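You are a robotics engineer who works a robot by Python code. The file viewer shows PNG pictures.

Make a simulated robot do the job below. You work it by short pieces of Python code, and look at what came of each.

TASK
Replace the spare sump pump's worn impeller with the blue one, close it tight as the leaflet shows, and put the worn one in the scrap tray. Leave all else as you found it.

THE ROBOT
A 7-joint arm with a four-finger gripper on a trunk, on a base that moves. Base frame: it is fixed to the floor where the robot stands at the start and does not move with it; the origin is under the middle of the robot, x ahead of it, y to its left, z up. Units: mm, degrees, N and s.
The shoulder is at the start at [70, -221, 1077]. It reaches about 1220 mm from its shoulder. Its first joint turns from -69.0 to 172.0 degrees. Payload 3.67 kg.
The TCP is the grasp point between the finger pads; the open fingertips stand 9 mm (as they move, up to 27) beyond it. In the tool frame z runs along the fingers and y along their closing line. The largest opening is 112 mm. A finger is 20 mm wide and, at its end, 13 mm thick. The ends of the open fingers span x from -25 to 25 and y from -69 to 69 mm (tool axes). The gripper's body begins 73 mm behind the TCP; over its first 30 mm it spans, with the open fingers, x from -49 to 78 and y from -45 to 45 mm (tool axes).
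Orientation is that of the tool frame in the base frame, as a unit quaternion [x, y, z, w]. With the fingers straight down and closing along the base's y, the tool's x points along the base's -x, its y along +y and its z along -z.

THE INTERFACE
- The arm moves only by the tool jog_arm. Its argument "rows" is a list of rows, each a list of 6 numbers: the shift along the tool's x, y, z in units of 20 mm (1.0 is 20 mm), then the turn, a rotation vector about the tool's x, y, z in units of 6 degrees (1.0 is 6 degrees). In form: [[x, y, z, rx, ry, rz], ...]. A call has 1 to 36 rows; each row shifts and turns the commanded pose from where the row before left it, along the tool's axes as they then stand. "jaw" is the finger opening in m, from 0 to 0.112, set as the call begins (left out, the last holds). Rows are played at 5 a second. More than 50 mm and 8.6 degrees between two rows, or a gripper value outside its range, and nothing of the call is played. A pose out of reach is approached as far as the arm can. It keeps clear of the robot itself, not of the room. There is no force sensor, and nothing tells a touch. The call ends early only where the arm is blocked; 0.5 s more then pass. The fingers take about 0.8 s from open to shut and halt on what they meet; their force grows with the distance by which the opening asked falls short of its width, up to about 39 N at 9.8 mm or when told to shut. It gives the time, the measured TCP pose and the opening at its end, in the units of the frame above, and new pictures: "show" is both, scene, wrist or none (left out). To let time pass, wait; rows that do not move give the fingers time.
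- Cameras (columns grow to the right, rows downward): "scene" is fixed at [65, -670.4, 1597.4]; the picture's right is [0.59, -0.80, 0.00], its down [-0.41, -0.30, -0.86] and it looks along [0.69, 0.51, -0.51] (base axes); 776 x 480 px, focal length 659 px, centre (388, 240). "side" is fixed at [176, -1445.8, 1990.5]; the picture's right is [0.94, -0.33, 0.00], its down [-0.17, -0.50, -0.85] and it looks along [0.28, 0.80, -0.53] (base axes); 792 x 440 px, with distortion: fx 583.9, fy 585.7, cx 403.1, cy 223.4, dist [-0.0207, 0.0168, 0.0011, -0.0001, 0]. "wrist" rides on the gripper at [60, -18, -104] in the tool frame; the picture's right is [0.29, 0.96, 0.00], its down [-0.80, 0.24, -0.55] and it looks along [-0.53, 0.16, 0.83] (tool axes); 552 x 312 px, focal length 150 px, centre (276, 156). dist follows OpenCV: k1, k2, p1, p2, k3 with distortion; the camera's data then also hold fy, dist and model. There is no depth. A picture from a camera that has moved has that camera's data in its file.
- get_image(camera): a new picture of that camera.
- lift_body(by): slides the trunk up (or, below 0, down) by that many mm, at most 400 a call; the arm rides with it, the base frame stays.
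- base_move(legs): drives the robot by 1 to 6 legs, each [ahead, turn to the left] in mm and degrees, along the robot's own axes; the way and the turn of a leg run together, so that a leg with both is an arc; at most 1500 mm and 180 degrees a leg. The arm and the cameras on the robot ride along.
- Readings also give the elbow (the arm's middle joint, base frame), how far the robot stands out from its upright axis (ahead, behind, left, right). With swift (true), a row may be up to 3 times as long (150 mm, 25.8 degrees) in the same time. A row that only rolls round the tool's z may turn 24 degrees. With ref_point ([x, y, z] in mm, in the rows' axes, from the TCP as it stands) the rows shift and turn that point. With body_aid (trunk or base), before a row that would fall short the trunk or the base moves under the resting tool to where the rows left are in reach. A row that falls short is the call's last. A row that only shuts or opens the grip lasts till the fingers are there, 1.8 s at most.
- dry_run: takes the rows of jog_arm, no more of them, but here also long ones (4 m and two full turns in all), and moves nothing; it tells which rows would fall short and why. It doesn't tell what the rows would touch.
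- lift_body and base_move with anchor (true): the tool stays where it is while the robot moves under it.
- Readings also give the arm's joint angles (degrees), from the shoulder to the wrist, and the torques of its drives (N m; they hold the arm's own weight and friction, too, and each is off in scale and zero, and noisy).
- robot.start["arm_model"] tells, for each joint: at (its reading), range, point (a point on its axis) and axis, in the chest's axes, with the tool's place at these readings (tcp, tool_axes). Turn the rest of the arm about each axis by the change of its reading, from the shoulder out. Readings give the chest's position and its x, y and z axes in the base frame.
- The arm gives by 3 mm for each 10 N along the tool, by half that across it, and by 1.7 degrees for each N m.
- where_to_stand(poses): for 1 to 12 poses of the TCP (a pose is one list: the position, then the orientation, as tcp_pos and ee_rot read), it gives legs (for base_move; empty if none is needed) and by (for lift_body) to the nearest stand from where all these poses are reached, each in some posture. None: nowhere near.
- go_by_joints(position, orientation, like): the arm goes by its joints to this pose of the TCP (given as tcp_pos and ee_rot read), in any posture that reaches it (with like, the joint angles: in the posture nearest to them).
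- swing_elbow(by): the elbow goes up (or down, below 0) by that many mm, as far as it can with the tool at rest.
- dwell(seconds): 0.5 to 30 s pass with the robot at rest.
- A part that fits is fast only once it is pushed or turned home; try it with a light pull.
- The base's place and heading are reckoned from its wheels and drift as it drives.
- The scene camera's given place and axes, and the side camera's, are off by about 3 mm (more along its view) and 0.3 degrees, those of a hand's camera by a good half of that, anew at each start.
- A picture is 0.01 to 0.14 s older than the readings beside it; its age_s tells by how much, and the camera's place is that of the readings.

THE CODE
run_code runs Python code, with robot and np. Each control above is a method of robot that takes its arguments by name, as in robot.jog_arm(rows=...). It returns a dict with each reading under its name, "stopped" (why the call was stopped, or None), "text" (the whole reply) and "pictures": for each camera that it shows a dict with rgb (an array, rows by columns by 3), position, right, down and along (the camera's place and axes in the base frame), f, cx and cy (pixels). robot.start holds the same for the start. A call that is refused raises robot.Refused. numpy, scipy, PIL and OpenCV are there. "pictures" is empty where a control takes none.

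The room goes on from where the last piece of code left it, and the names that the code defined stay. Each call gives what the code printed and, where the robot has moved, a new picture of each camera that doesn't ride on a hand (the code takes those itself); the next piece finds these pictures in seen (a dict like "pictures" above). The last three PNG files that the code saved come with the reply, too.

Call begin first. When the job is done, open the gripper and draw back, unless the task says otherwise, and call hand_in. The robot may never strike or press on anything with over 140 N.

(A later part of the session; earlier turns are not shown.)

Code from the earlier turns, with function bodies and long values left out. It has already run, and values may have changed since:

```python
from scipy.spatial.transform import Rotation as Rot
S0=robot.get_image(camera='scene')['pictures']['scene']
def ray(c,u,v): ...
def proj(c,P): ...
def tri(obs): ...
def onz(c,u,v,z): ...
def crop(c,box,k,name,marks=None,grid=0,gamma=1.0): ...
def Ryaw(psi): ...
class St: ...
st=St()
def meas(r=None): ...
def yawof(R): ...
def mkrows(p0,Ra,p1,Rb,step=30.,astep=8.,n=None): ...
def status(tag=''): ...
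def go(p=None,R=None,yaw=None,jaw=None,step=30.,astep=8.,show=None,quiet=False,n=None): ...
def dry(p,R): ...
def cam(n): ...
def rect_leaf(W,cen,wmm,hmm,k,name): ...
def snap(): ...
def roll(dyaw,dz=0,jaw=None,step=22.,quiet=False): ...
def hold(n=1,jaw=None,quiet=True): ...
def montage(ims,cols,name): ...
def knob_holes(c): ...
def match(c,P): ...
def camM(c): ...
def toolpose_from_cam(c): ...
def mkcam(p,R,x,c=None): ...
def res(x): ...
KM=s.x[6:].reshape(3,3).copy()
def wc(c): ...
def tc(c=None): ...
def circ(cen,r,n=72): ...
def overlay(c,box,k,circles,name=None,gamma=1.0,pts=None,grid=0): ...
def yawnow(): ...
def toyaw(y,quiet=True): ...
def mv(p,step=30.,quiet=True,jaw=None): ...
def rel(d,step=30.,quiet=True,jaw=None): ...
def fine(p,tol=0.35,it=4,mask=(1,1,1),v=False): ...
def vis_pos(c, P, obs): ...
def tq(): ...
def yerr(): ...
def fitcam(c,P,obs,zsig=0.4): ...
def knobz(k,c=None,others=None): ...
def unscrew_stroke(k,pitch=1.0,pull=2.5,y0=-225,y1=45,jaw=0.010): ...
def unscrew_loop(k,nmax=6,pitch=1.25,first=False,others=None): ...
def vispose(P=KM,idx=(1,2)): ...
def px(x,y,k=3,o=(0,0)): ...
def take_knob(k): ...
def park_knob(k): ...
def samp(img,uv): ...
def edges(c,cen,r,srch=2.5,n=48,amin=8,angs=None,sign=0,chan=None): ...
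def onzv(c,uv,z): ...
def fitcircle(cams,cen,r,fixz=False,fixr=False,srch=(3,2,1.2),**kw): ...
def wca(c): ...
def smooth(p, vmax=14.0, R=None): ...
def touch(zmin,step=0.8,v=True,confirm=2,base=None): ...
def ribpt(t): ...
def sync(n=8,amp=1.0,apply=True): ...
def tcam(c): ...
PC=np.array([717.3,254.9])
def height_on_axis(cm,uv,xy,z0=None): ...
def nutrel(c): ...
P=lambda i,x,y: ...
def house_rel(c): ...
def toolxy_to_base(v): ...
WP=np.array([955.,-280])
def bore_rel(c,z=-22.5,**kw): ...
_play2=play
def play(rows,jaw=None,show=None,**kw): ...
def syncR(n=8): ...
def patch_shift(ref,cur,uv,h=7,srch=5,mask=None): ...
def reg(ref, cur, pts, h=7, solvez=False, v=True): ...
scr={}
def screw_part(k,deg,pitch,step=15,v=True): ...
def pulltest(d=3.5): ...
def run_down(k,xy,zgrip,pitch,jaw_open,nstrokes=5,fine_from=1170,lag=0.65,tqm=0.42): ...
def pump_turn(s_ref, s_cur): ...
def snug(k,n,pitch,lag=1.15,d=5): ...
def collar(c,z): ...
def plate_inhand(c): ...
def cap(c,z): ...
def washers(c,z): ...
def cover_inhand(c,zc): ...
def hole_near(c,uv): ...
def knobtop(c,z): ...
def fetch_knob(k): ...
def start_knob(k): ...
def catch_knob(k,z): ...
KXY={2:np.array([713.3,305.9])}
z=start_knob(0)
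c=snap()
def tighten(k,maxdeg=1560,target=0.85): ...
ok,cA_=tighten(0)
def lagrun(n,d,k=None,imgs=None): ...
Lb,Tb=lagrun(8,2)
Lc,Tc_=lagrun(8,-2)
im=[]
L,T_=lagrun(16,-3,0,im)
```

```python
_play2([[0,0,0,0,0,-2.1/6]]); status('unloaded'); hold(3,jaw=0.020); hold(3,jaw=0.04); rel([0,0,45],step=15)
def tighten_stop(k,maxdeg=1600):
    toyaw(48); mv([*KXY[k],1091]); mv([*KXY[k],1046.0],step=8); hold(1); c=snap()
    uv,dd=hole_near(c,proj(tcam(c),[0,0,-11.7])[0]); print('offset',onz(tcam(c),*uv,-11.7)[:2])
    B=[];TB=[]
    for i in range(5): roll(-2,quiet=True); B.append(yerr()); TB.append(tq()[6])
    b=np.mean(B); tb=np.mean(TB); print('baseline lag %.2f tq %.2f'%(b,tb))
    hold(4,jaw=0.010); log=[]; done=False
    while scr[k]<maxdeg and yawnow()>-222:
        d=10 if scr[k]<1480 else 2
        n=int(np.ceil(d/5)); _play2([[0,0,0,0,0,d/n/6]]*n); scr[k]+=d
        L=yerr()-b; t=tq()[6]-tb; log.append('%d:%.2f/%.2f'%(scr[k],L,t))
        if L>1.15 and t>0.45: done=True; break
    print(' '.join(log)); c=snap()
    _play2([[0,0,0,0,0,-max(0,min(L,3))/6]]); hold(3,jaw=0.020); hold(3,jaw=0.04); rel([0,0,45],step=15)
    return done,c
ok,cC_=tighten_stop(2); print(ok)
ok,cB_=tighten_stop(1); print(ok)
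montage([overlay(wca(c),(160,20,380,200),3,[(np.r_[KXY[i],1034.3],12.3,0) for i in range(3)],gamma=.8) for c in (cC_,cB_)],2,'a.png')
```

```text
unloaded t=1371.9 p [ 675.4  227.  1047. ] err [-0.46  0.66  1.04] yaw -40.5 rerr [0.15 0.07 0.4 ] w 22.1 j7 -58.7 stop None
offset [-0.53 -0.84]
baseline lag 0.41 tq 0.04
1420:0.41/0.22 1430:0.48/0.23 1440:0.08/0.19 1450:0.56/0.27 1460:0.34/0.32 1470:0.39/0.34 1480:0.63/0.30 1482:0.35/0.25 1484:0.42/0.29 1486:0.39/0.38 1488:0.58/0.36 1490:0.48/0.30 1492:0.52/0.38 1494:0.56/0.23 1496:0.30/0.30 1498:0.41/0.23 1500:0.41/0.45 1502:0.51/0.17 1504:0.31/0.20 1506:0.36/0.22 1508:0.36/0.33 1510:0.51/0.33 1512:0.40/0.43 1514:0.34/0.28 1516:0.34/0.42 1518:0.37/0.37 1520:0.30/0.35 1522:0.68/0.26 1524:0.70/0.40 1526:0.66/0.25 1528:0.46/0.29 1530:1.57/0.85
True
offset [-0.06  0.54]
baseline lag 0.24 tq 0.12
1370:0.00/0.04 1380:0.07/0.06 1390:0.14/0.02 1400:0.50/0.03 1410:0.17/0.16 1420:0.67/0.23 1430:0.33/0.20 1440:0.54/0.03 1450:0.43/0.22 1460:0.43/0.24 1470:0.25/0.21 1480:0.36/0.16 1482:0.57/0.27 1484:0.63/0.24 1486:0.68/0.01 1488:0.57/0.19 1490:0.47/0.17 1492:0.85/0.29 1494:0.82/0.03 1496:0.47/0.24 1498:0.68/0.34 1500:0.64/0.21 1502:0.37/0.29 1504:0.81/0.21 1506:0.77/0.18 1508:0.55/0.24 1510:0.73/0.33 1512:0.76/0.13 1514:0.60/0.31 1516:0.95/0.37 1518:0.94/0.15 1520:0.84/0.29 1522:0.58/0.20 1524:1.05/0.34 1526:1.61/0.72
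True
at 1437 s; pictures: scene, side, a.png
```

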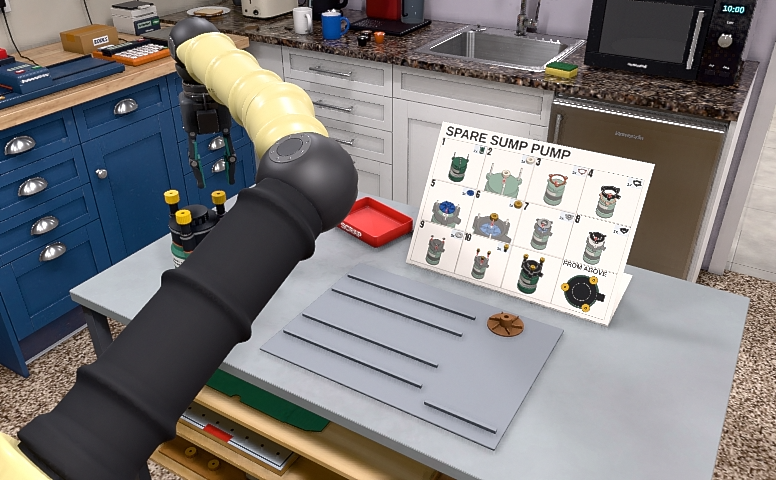

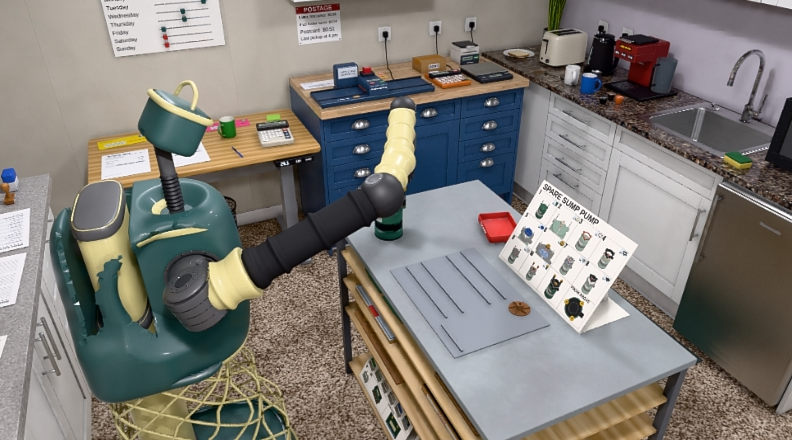

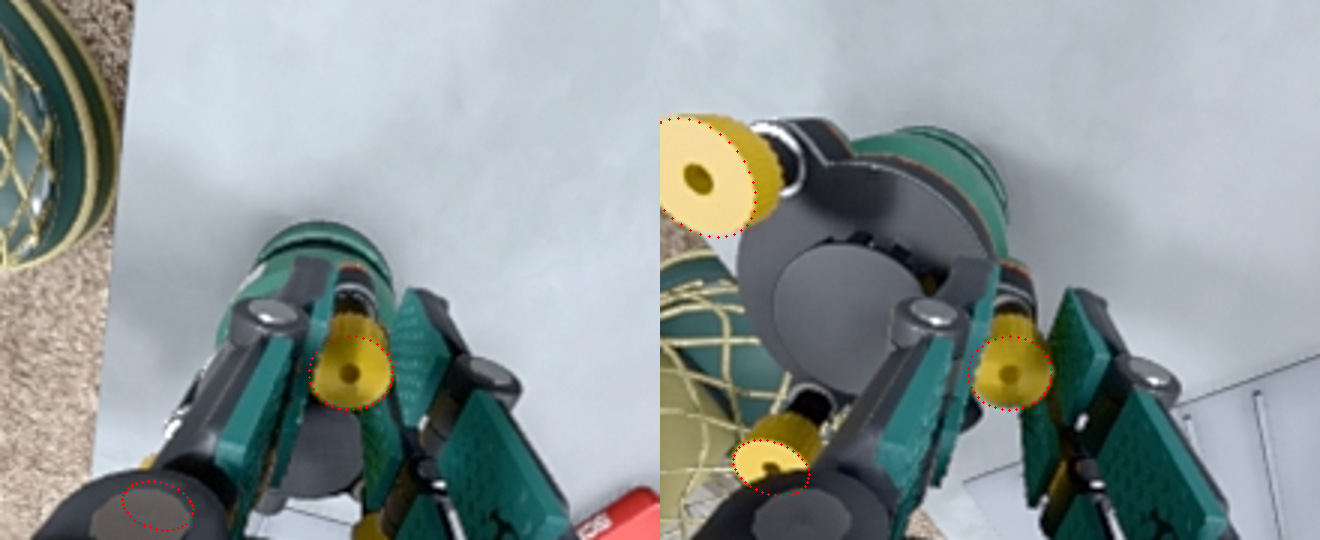

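```python
mv([*PC,1091],jaw=0.112); fin=[]
for y in (-120,-60,0):
    toyaw(y); mv([*PC,1085]); hold(1); c=snap(); c['obs']=match(wca(c),KM); fin.append(c)
for k in range(3): print('knob',k,tri([(wca(c),*c['obs'][k]) for c in fin])[0],'was',KM[k])
mv([*PC,1100]); toyaw(-30); smooth([880,-150,1060],vmax=40); hold(1,jaw=0.036); mv([*WP,940]); sync(6); mv([*WP,900],step=10); hold(2); c=snap()
b=fitcircle([tcam(c)],[0,0,844.3-900],33,fixr=True,fixz=True,chan=[1,0,-1],sign=-1)[0]; print(b); assert np.abs(b[:2]).max()<4
rel(toolxy_to_base(b)); mv([st.p[0],st.p[1],882.3],step=4); hold(6,jaw=0.008); status('grip'); rel([0,0,40],step=8)
smooth([850,0,1020],vmax=30); hold(1); tv=snap()
q=list(Rot.from_matrix(Ryaw(-30)).as_quat())
print(dry([1110,152,890],Ryaw(-30)))
print(robot.where_to_stand(poses=[[1115,152,885]+[float(x) for x in q],[1115,152,1000]+[float(x) for x in q]])['text'])
montage([overlay(wca(c),(210,55,340,180),4,[(k,12.3,0) for k in KM],gamma=.7) for c in fin],3,'a.png')
```

```text
knob 0 [ 675.67  225.41 1031.54] was [ 675.54  224.78 1034.48]
knob 1 [ 764.67  233.12 1032.39] was [ 763.34  233.04 1034.48]
knob 2 [ 713.84  306.56 1031.78] was [ 712.3   305.22 1034.07]
sync [3.62 0.73 0.19] +- [0.32 0.39 0.25] rot [0.   0.   0.45]
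[  1.59  -0.77 -55.7   33.  ]
grip t=1459.9 p [ 955.3 -280.2  881.1] err [-0.68  1.33 -1.25] yaw -29.5 rerr [0.03 0.11 0.45] w 18.3 j7 -121.1 stop None
would fall short: row 4, 5, 6 (row 4: the arm is stretched; short by 4.0 mm and 0.0 degrees; no clear posture reaches the last pose from here; it does with the base 200.0 mm ahead and 0.0 to the left; with body_aid the robot looks for a place from which the rows are in reach)
legs: [[0.0, 26.6], [335.4, 0.0], [0.0, -26.6]]
by: 0.0
at 1465 s; pictures: scene, side, a.png
```

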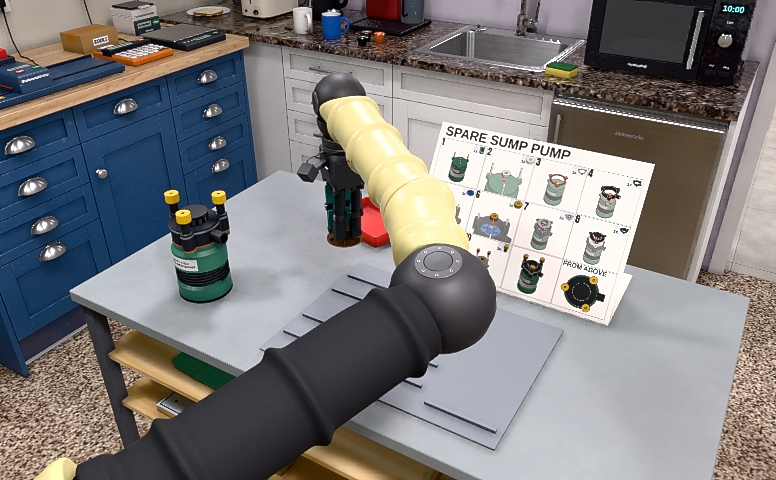

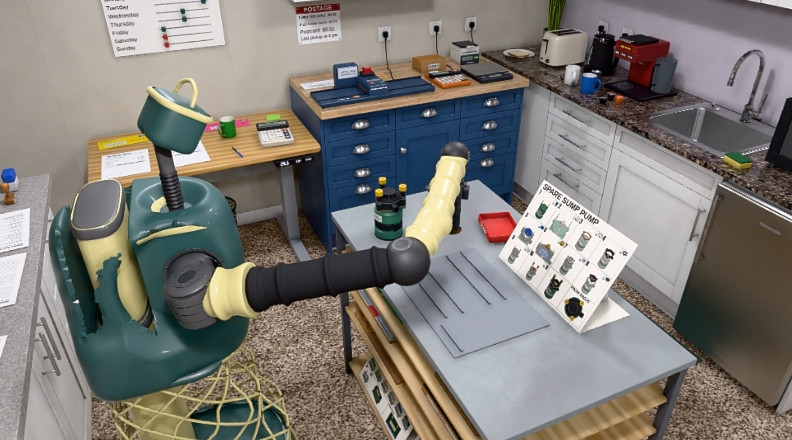

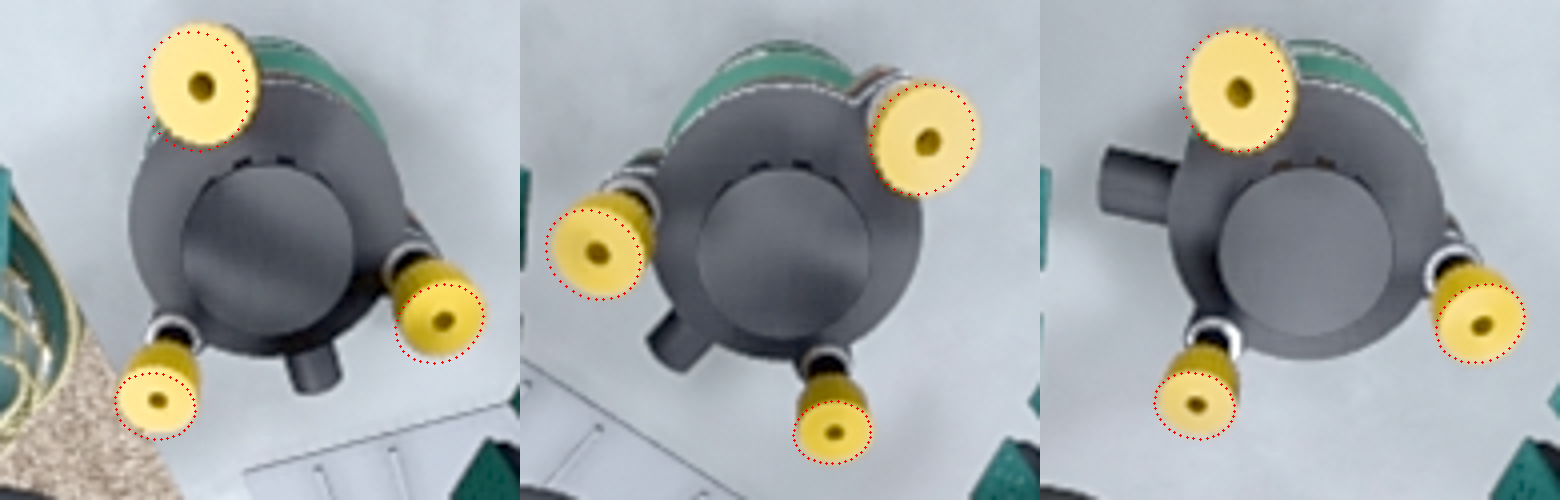

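```python
print('table edge',onz(S0,71,292,840),onz(S0,260,390,840),onz(S0,400,460,840))
r=robot.base_move(legs=[[180,0]],anchor=True); st.r=r; print(r['text'])
pm,Rm=meas(); st.p=pm; st.R=Ryaw(yawof(Rm))
rel([0,0,5]); status(); 
print(dry([1110,152,890],Ryaw(yawof(st.R))))
```

```text
table edge [551.93 468.17 840.  ] [580.55 -32.18 840.  ] [ 599.66 -297.53  840.  ]
clock: 1469.6
tcp_pos: [842.1, -3.5, 1020.6]
ee_rot: [0.257, 0.966, 0.0, -0.001]
gripper_width: 18.3
joint angles: [102.9, 30.8, 92.3, 106.9, 103.2, 95.3, -73.6]
joint torques: [48.11, -0.53, 18.8, -3.72, 0.2, -0.03, 0.01]
elbow: [695.3, -458.6, 1190.5]
trunk travel left (down, up): [-532.0, 308.0]
robot x, y, heading: [171.7, -0.8, -0.0]
stands out: [718.0, 280.0, 300.0, 532.0]
chest position: [175.2, -1.0, 1083.9]
chest axes: [[1.0, -0.0046, -0.0003], [0.0046, 1.0, 0.0004], [0.0003, -0.0004, 1.0]]
 t=1470.1 p [ 840.7   -5.1 1024.5] err [-1.4 -1.6 -1.1] yaw -29.8 rerr [0.03 0.11 0.  ] w 18.3 j7 -73.7 stop None
every row is in reach
at 1470 s; pictures: scene, side
```

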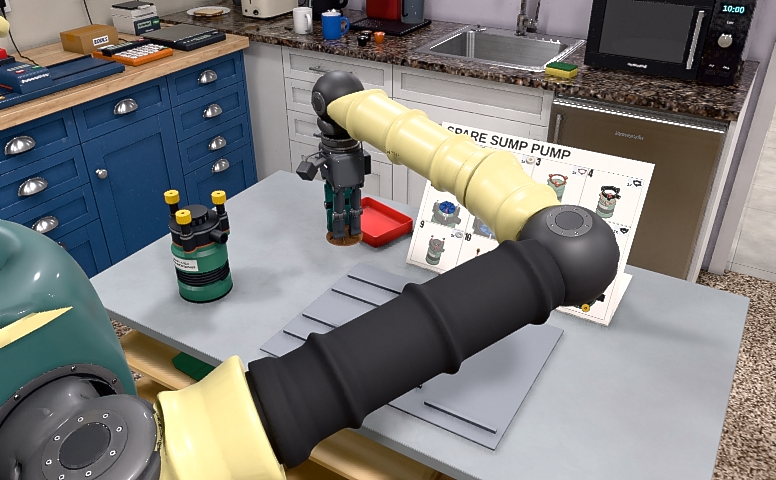

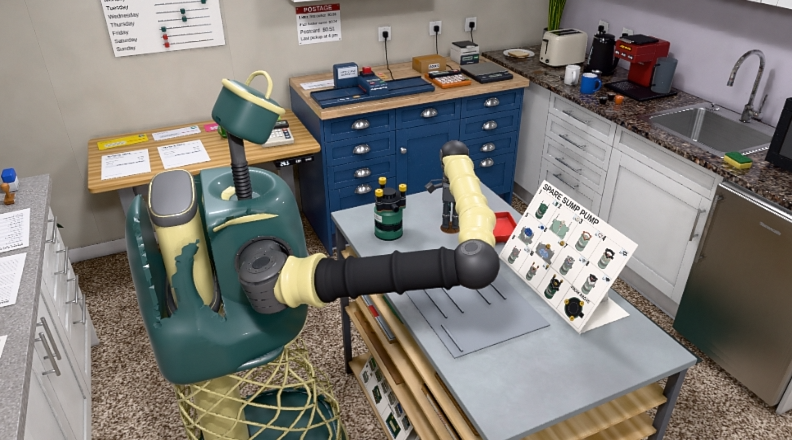

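```python
mv([930,150,1000],step=25); mv([1105,155,960],step=20); hold(2); status(); c=snap()
TR=np.array([[1072,237,865],[1186,220,865],[1160,69,865],[1043,84,865.]])
overlay(wca(c),(130,0,430,210),4,[([st.p[0],st.p[1],843],33,1)],'a.png',pts=TR,grid=20);
```

```text
t=1474.9 p [1103.7  155.7  959.3] err [-1.3  0.7 -0.7] yaw -29.7 rerr [-0.03 -0.11  0.14] w 18.3 j7 -101.9 stop None
at 1475 s; pictures: scene, side, a.png
```

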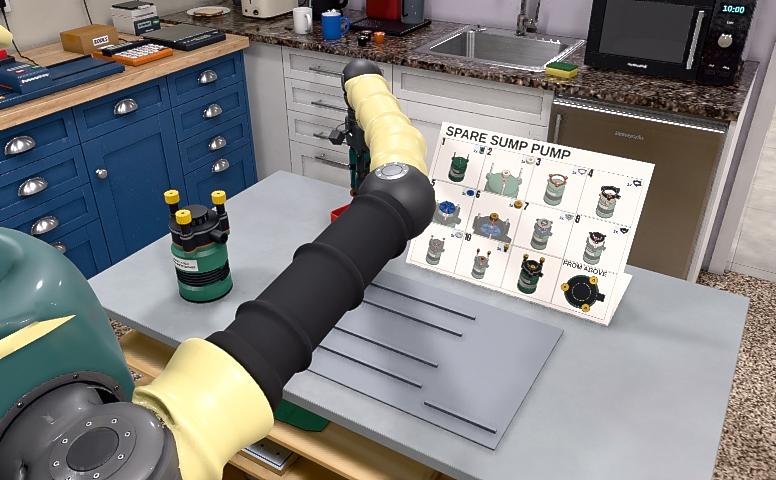

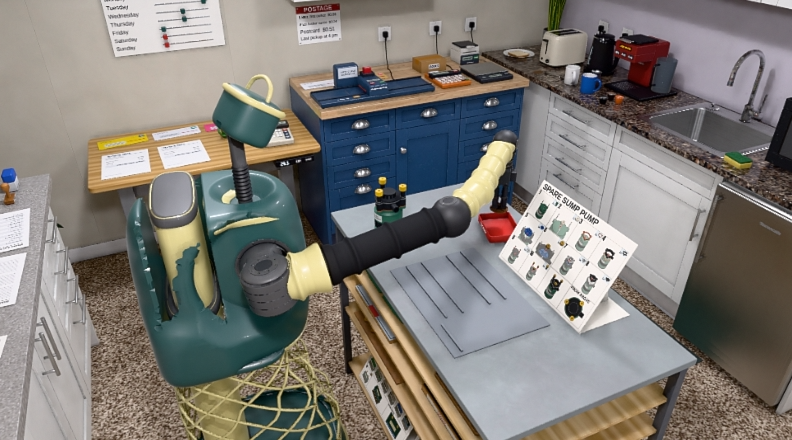

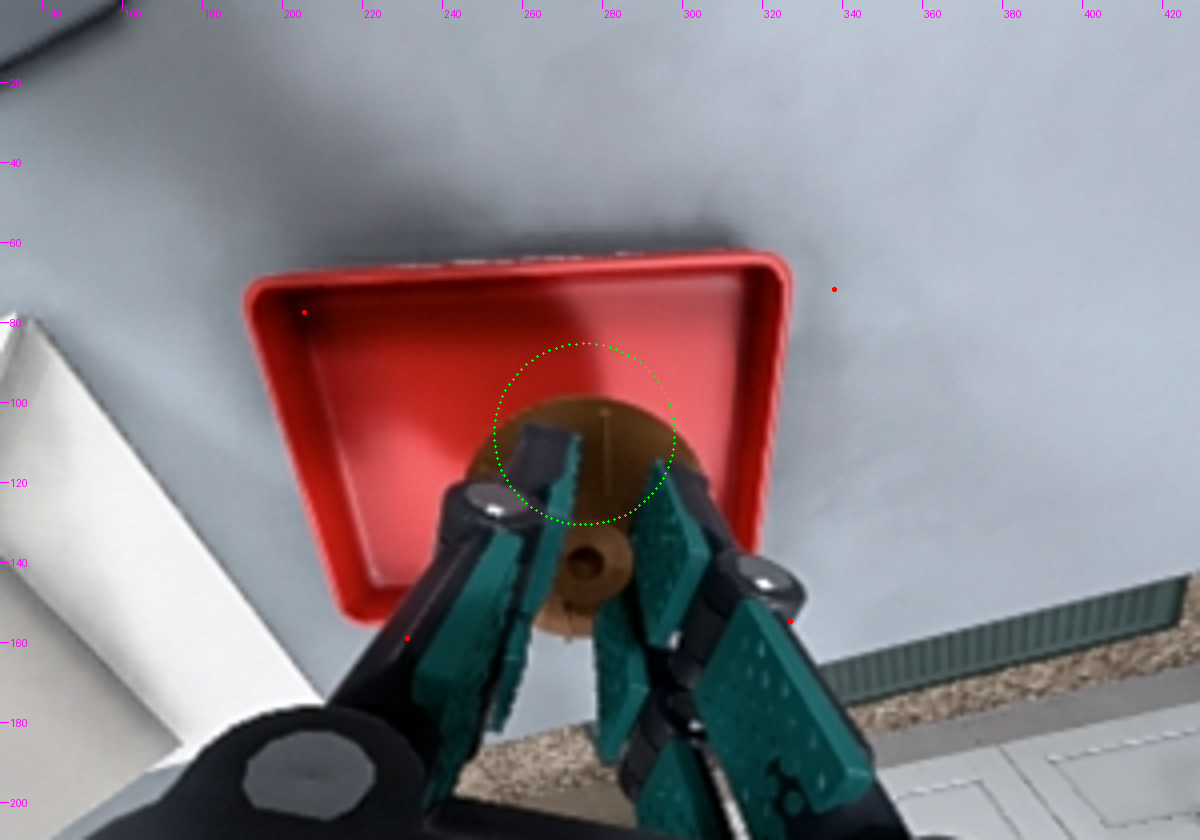

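```python
cm=wca(c); cs_=[onz(cm,*px(x,y,4,(130,0)),865) for x,y in ((240,279),(795,249),(342,627))]; print(cs_)
TCN=(cs_[1]+cs_[2])[:2]/2; print(TCN)
mv([*TCN,930],step=12); mv([*TCN,893],step=8); hold(1)
ok=touch(874,confirm=3); status(); assert ok
rel([0,0,2.3]); hold(3,jaw=0.017); hold(3,jaw=0.024); hold(3,jaw=0.036); t0=snap()
rel([0,0,70],step=12); hold(4,jaw=0.112); t1=snap()
montage([crop(x,(160,20,400,200),3,None) for x in (t0,t1)],2,'a.png')
```

```text
[array([1030.9 ,   70.16,  865.  ]), array([1059.16,  226.11,  865.  ]), array([1148.84,   45.69,  865.  ])]
[1104.   135.9]
892.2:+1.0 891.4:-1.6 890.6:-0.8F 889.8:-0.9 889.0:-1.6 888.2:-1.0 887.4:-0.7 886.6:-1.1 885.8:-0.5F 885.0:-0.4 884.2:-0.0 883.4:-0.5 882.6:-1.7 881.8:-1.4 881.0:-1.2 880.2:-0.4F 879.4:+0.4F 878.6:+1.2 877.8:+2.0F 877.0:+2.8F
 t=1487.0 p [1102.9  135.6  879.8] err [-1.1 -0.3  2.8] yaw -29.8 rerr [ 0.11 -0.03  0.  ] w 18.3 j7 -100.7 stop None
at 1503 s; pictures: scene, side, a.png
```

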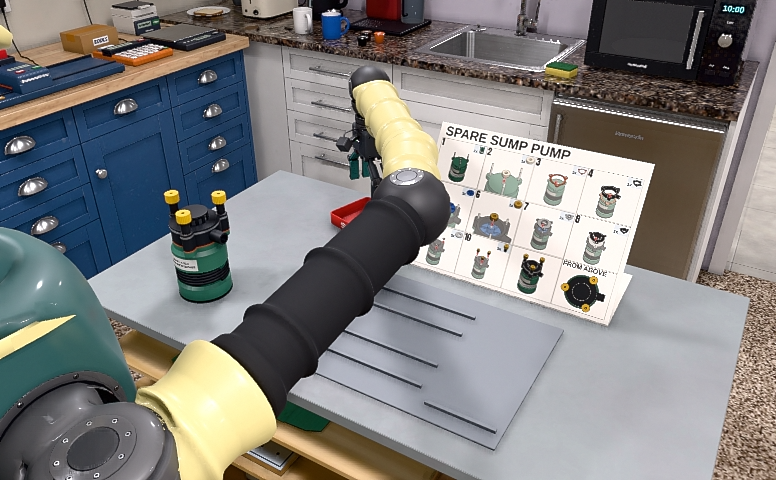

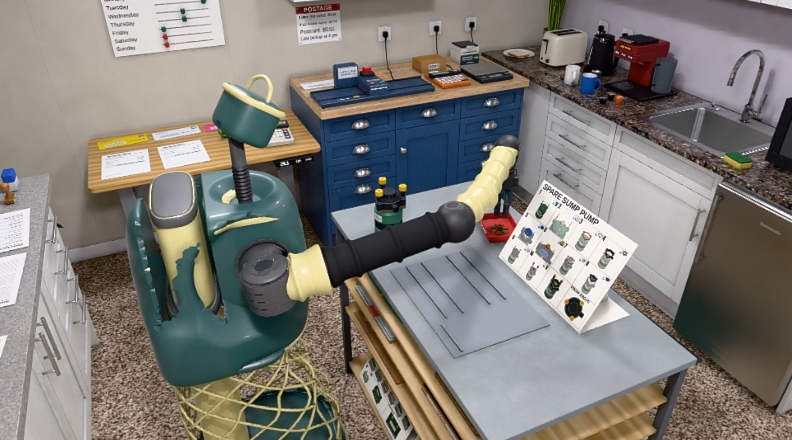

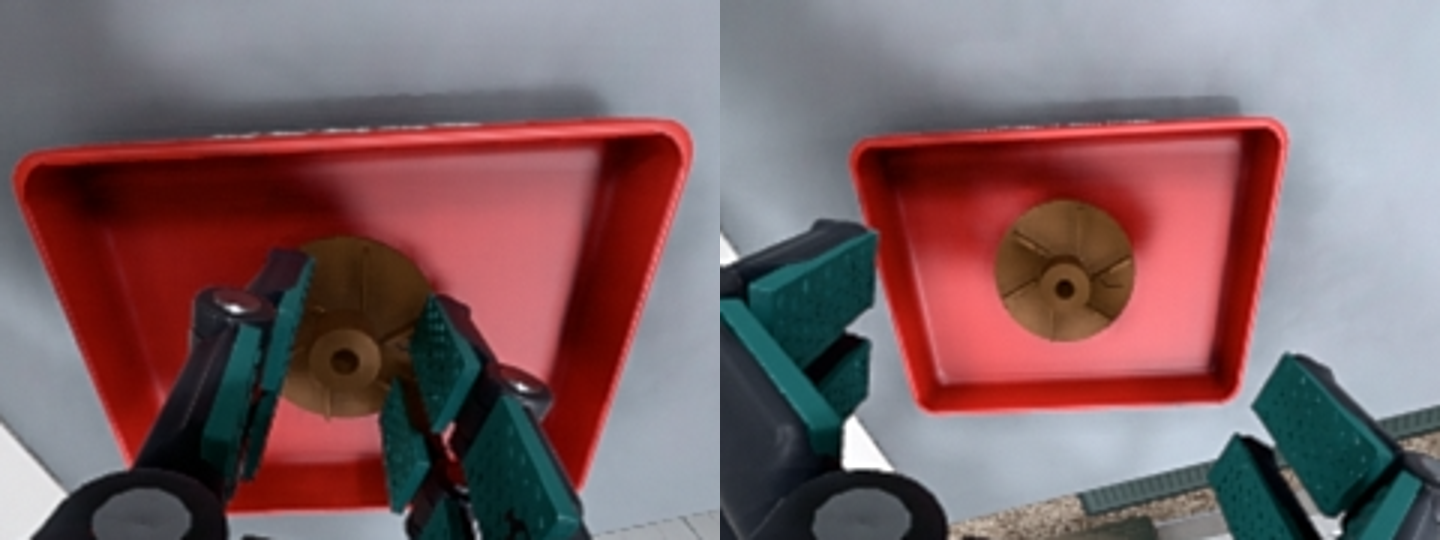

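```python
mv([st.p[0]-60,st.p[1]+10,1050],step=20); mv([900,60,1120]); mv([860,-200,1120])
r=robot.base_move(legs=[[-180,0]]); st.r=r; pm,Rm=meas(); st.p=pm; st.R=Ryaw(yawof(Rm)); print(pm,r['stopped'])
mv([680,-330,1080]); r=robot.dwell(seconds=3); st.r=r; print(r['text'])
SF=cam('scene'); DF=cam('side')
for n,uv in dict(knobA=(183,215),knobB=(218,196),knobC=(171,196),label=(190,264),outlet=(221,237),tray=(345,228),leaflet=(455,140),mat=(290,332)).items():
    print(n,*patch_shift(S0,SF,uv,h=6,srch=3))
montage([crop(x,(155,180,245,310),7,None,gamma=.7) for x in (S0,SF)],2,'a.png')
```

```text
[ 681.5 -200.  1116.6] None
clock: 1515.0
tcp_pos: [680.7, -332.1, 1080.0]
ee_rot: [0.258, 0.966, 0.001, -0.001]
gripper_width: 112.1
joint angles: [113.0, 59.4, 86.1, 105.7, 105.9, 102.0, -102.8]
joint torques: [39.47, -9.72, 18.05, -3.85, 0.06, -0.17, 0.12]
elbow: [339.7, -648.8, 1193.6]
trunk travel left (down, up): [-524.0, 316.0]
robot x, y, heading: [-1.8, 3.5, -0.6]
stands out: [746.0, 280.0, 300.0, 736.0]
chest position: [-1.3, 0.7, 1078.2]
chest axes: [[1.0, -0.0056, -0.0002], [0.0056, 1.0, 0.0007], [0.0002, -0.0007, 1.0]]
knobA [-0.71 -0.15] 0.9937094760079838
knobB [-0.36 -0.03] 0.9954874573857307
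knobC [-0.25 -0.25] 0.9891873199250185
label [-0.7  -0.25] 0.9808396645494817
outlet [-0.78  0.15] 0.9953967702694819
tray [0.   0.01] 0.9995588938489183
leaflet [12.02 12.92] 0.6896623594254454
mat [ 0. -0.] 0.9994850338018714
at 1515 s; pictures: scene, side, a.png
```

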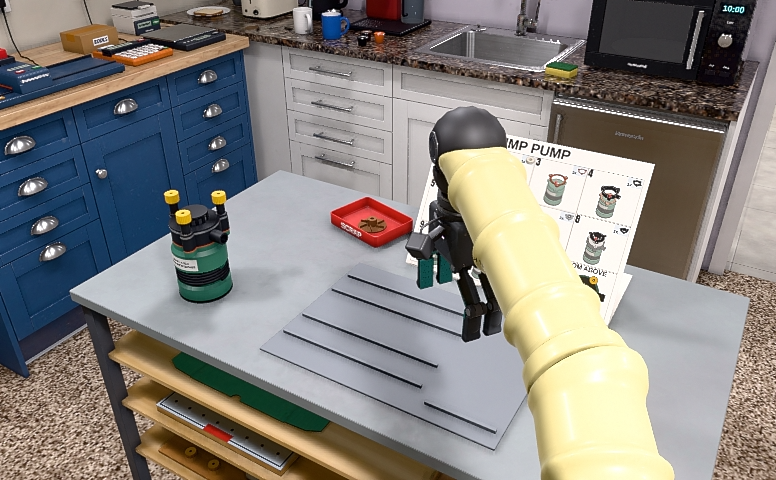

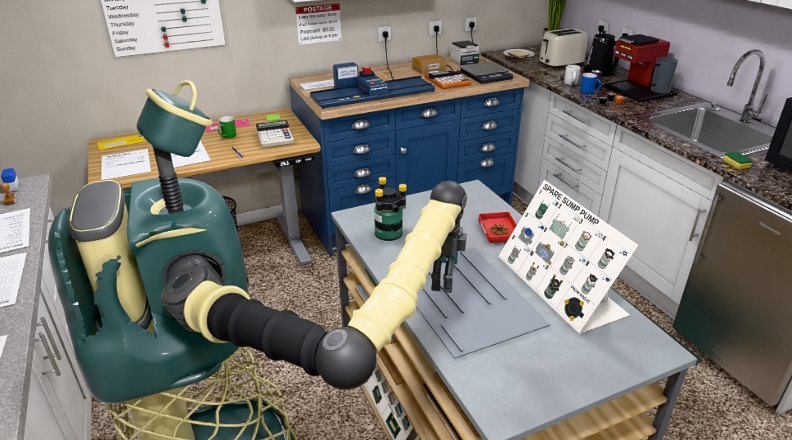

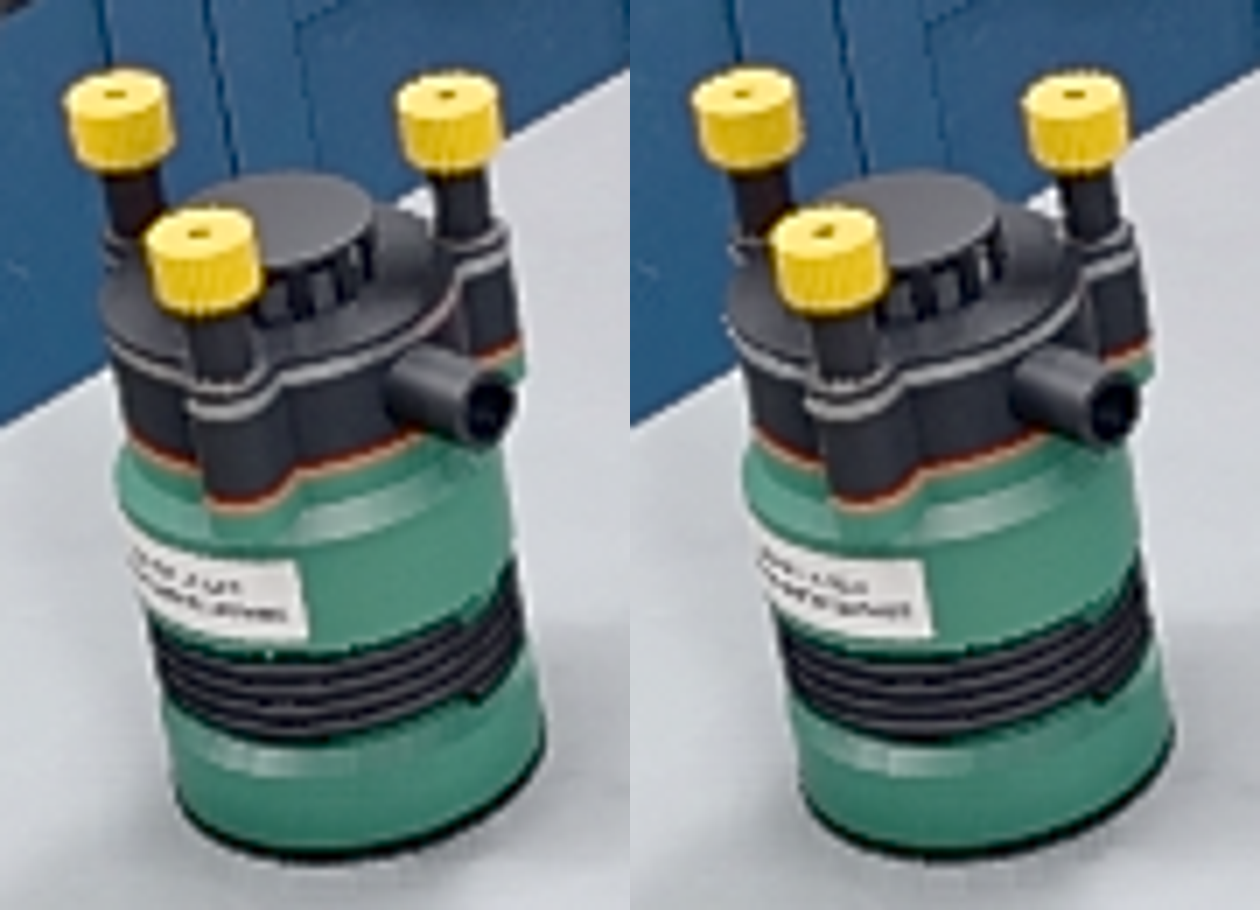

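Request:
hand_in()

```text
Handed in.
```

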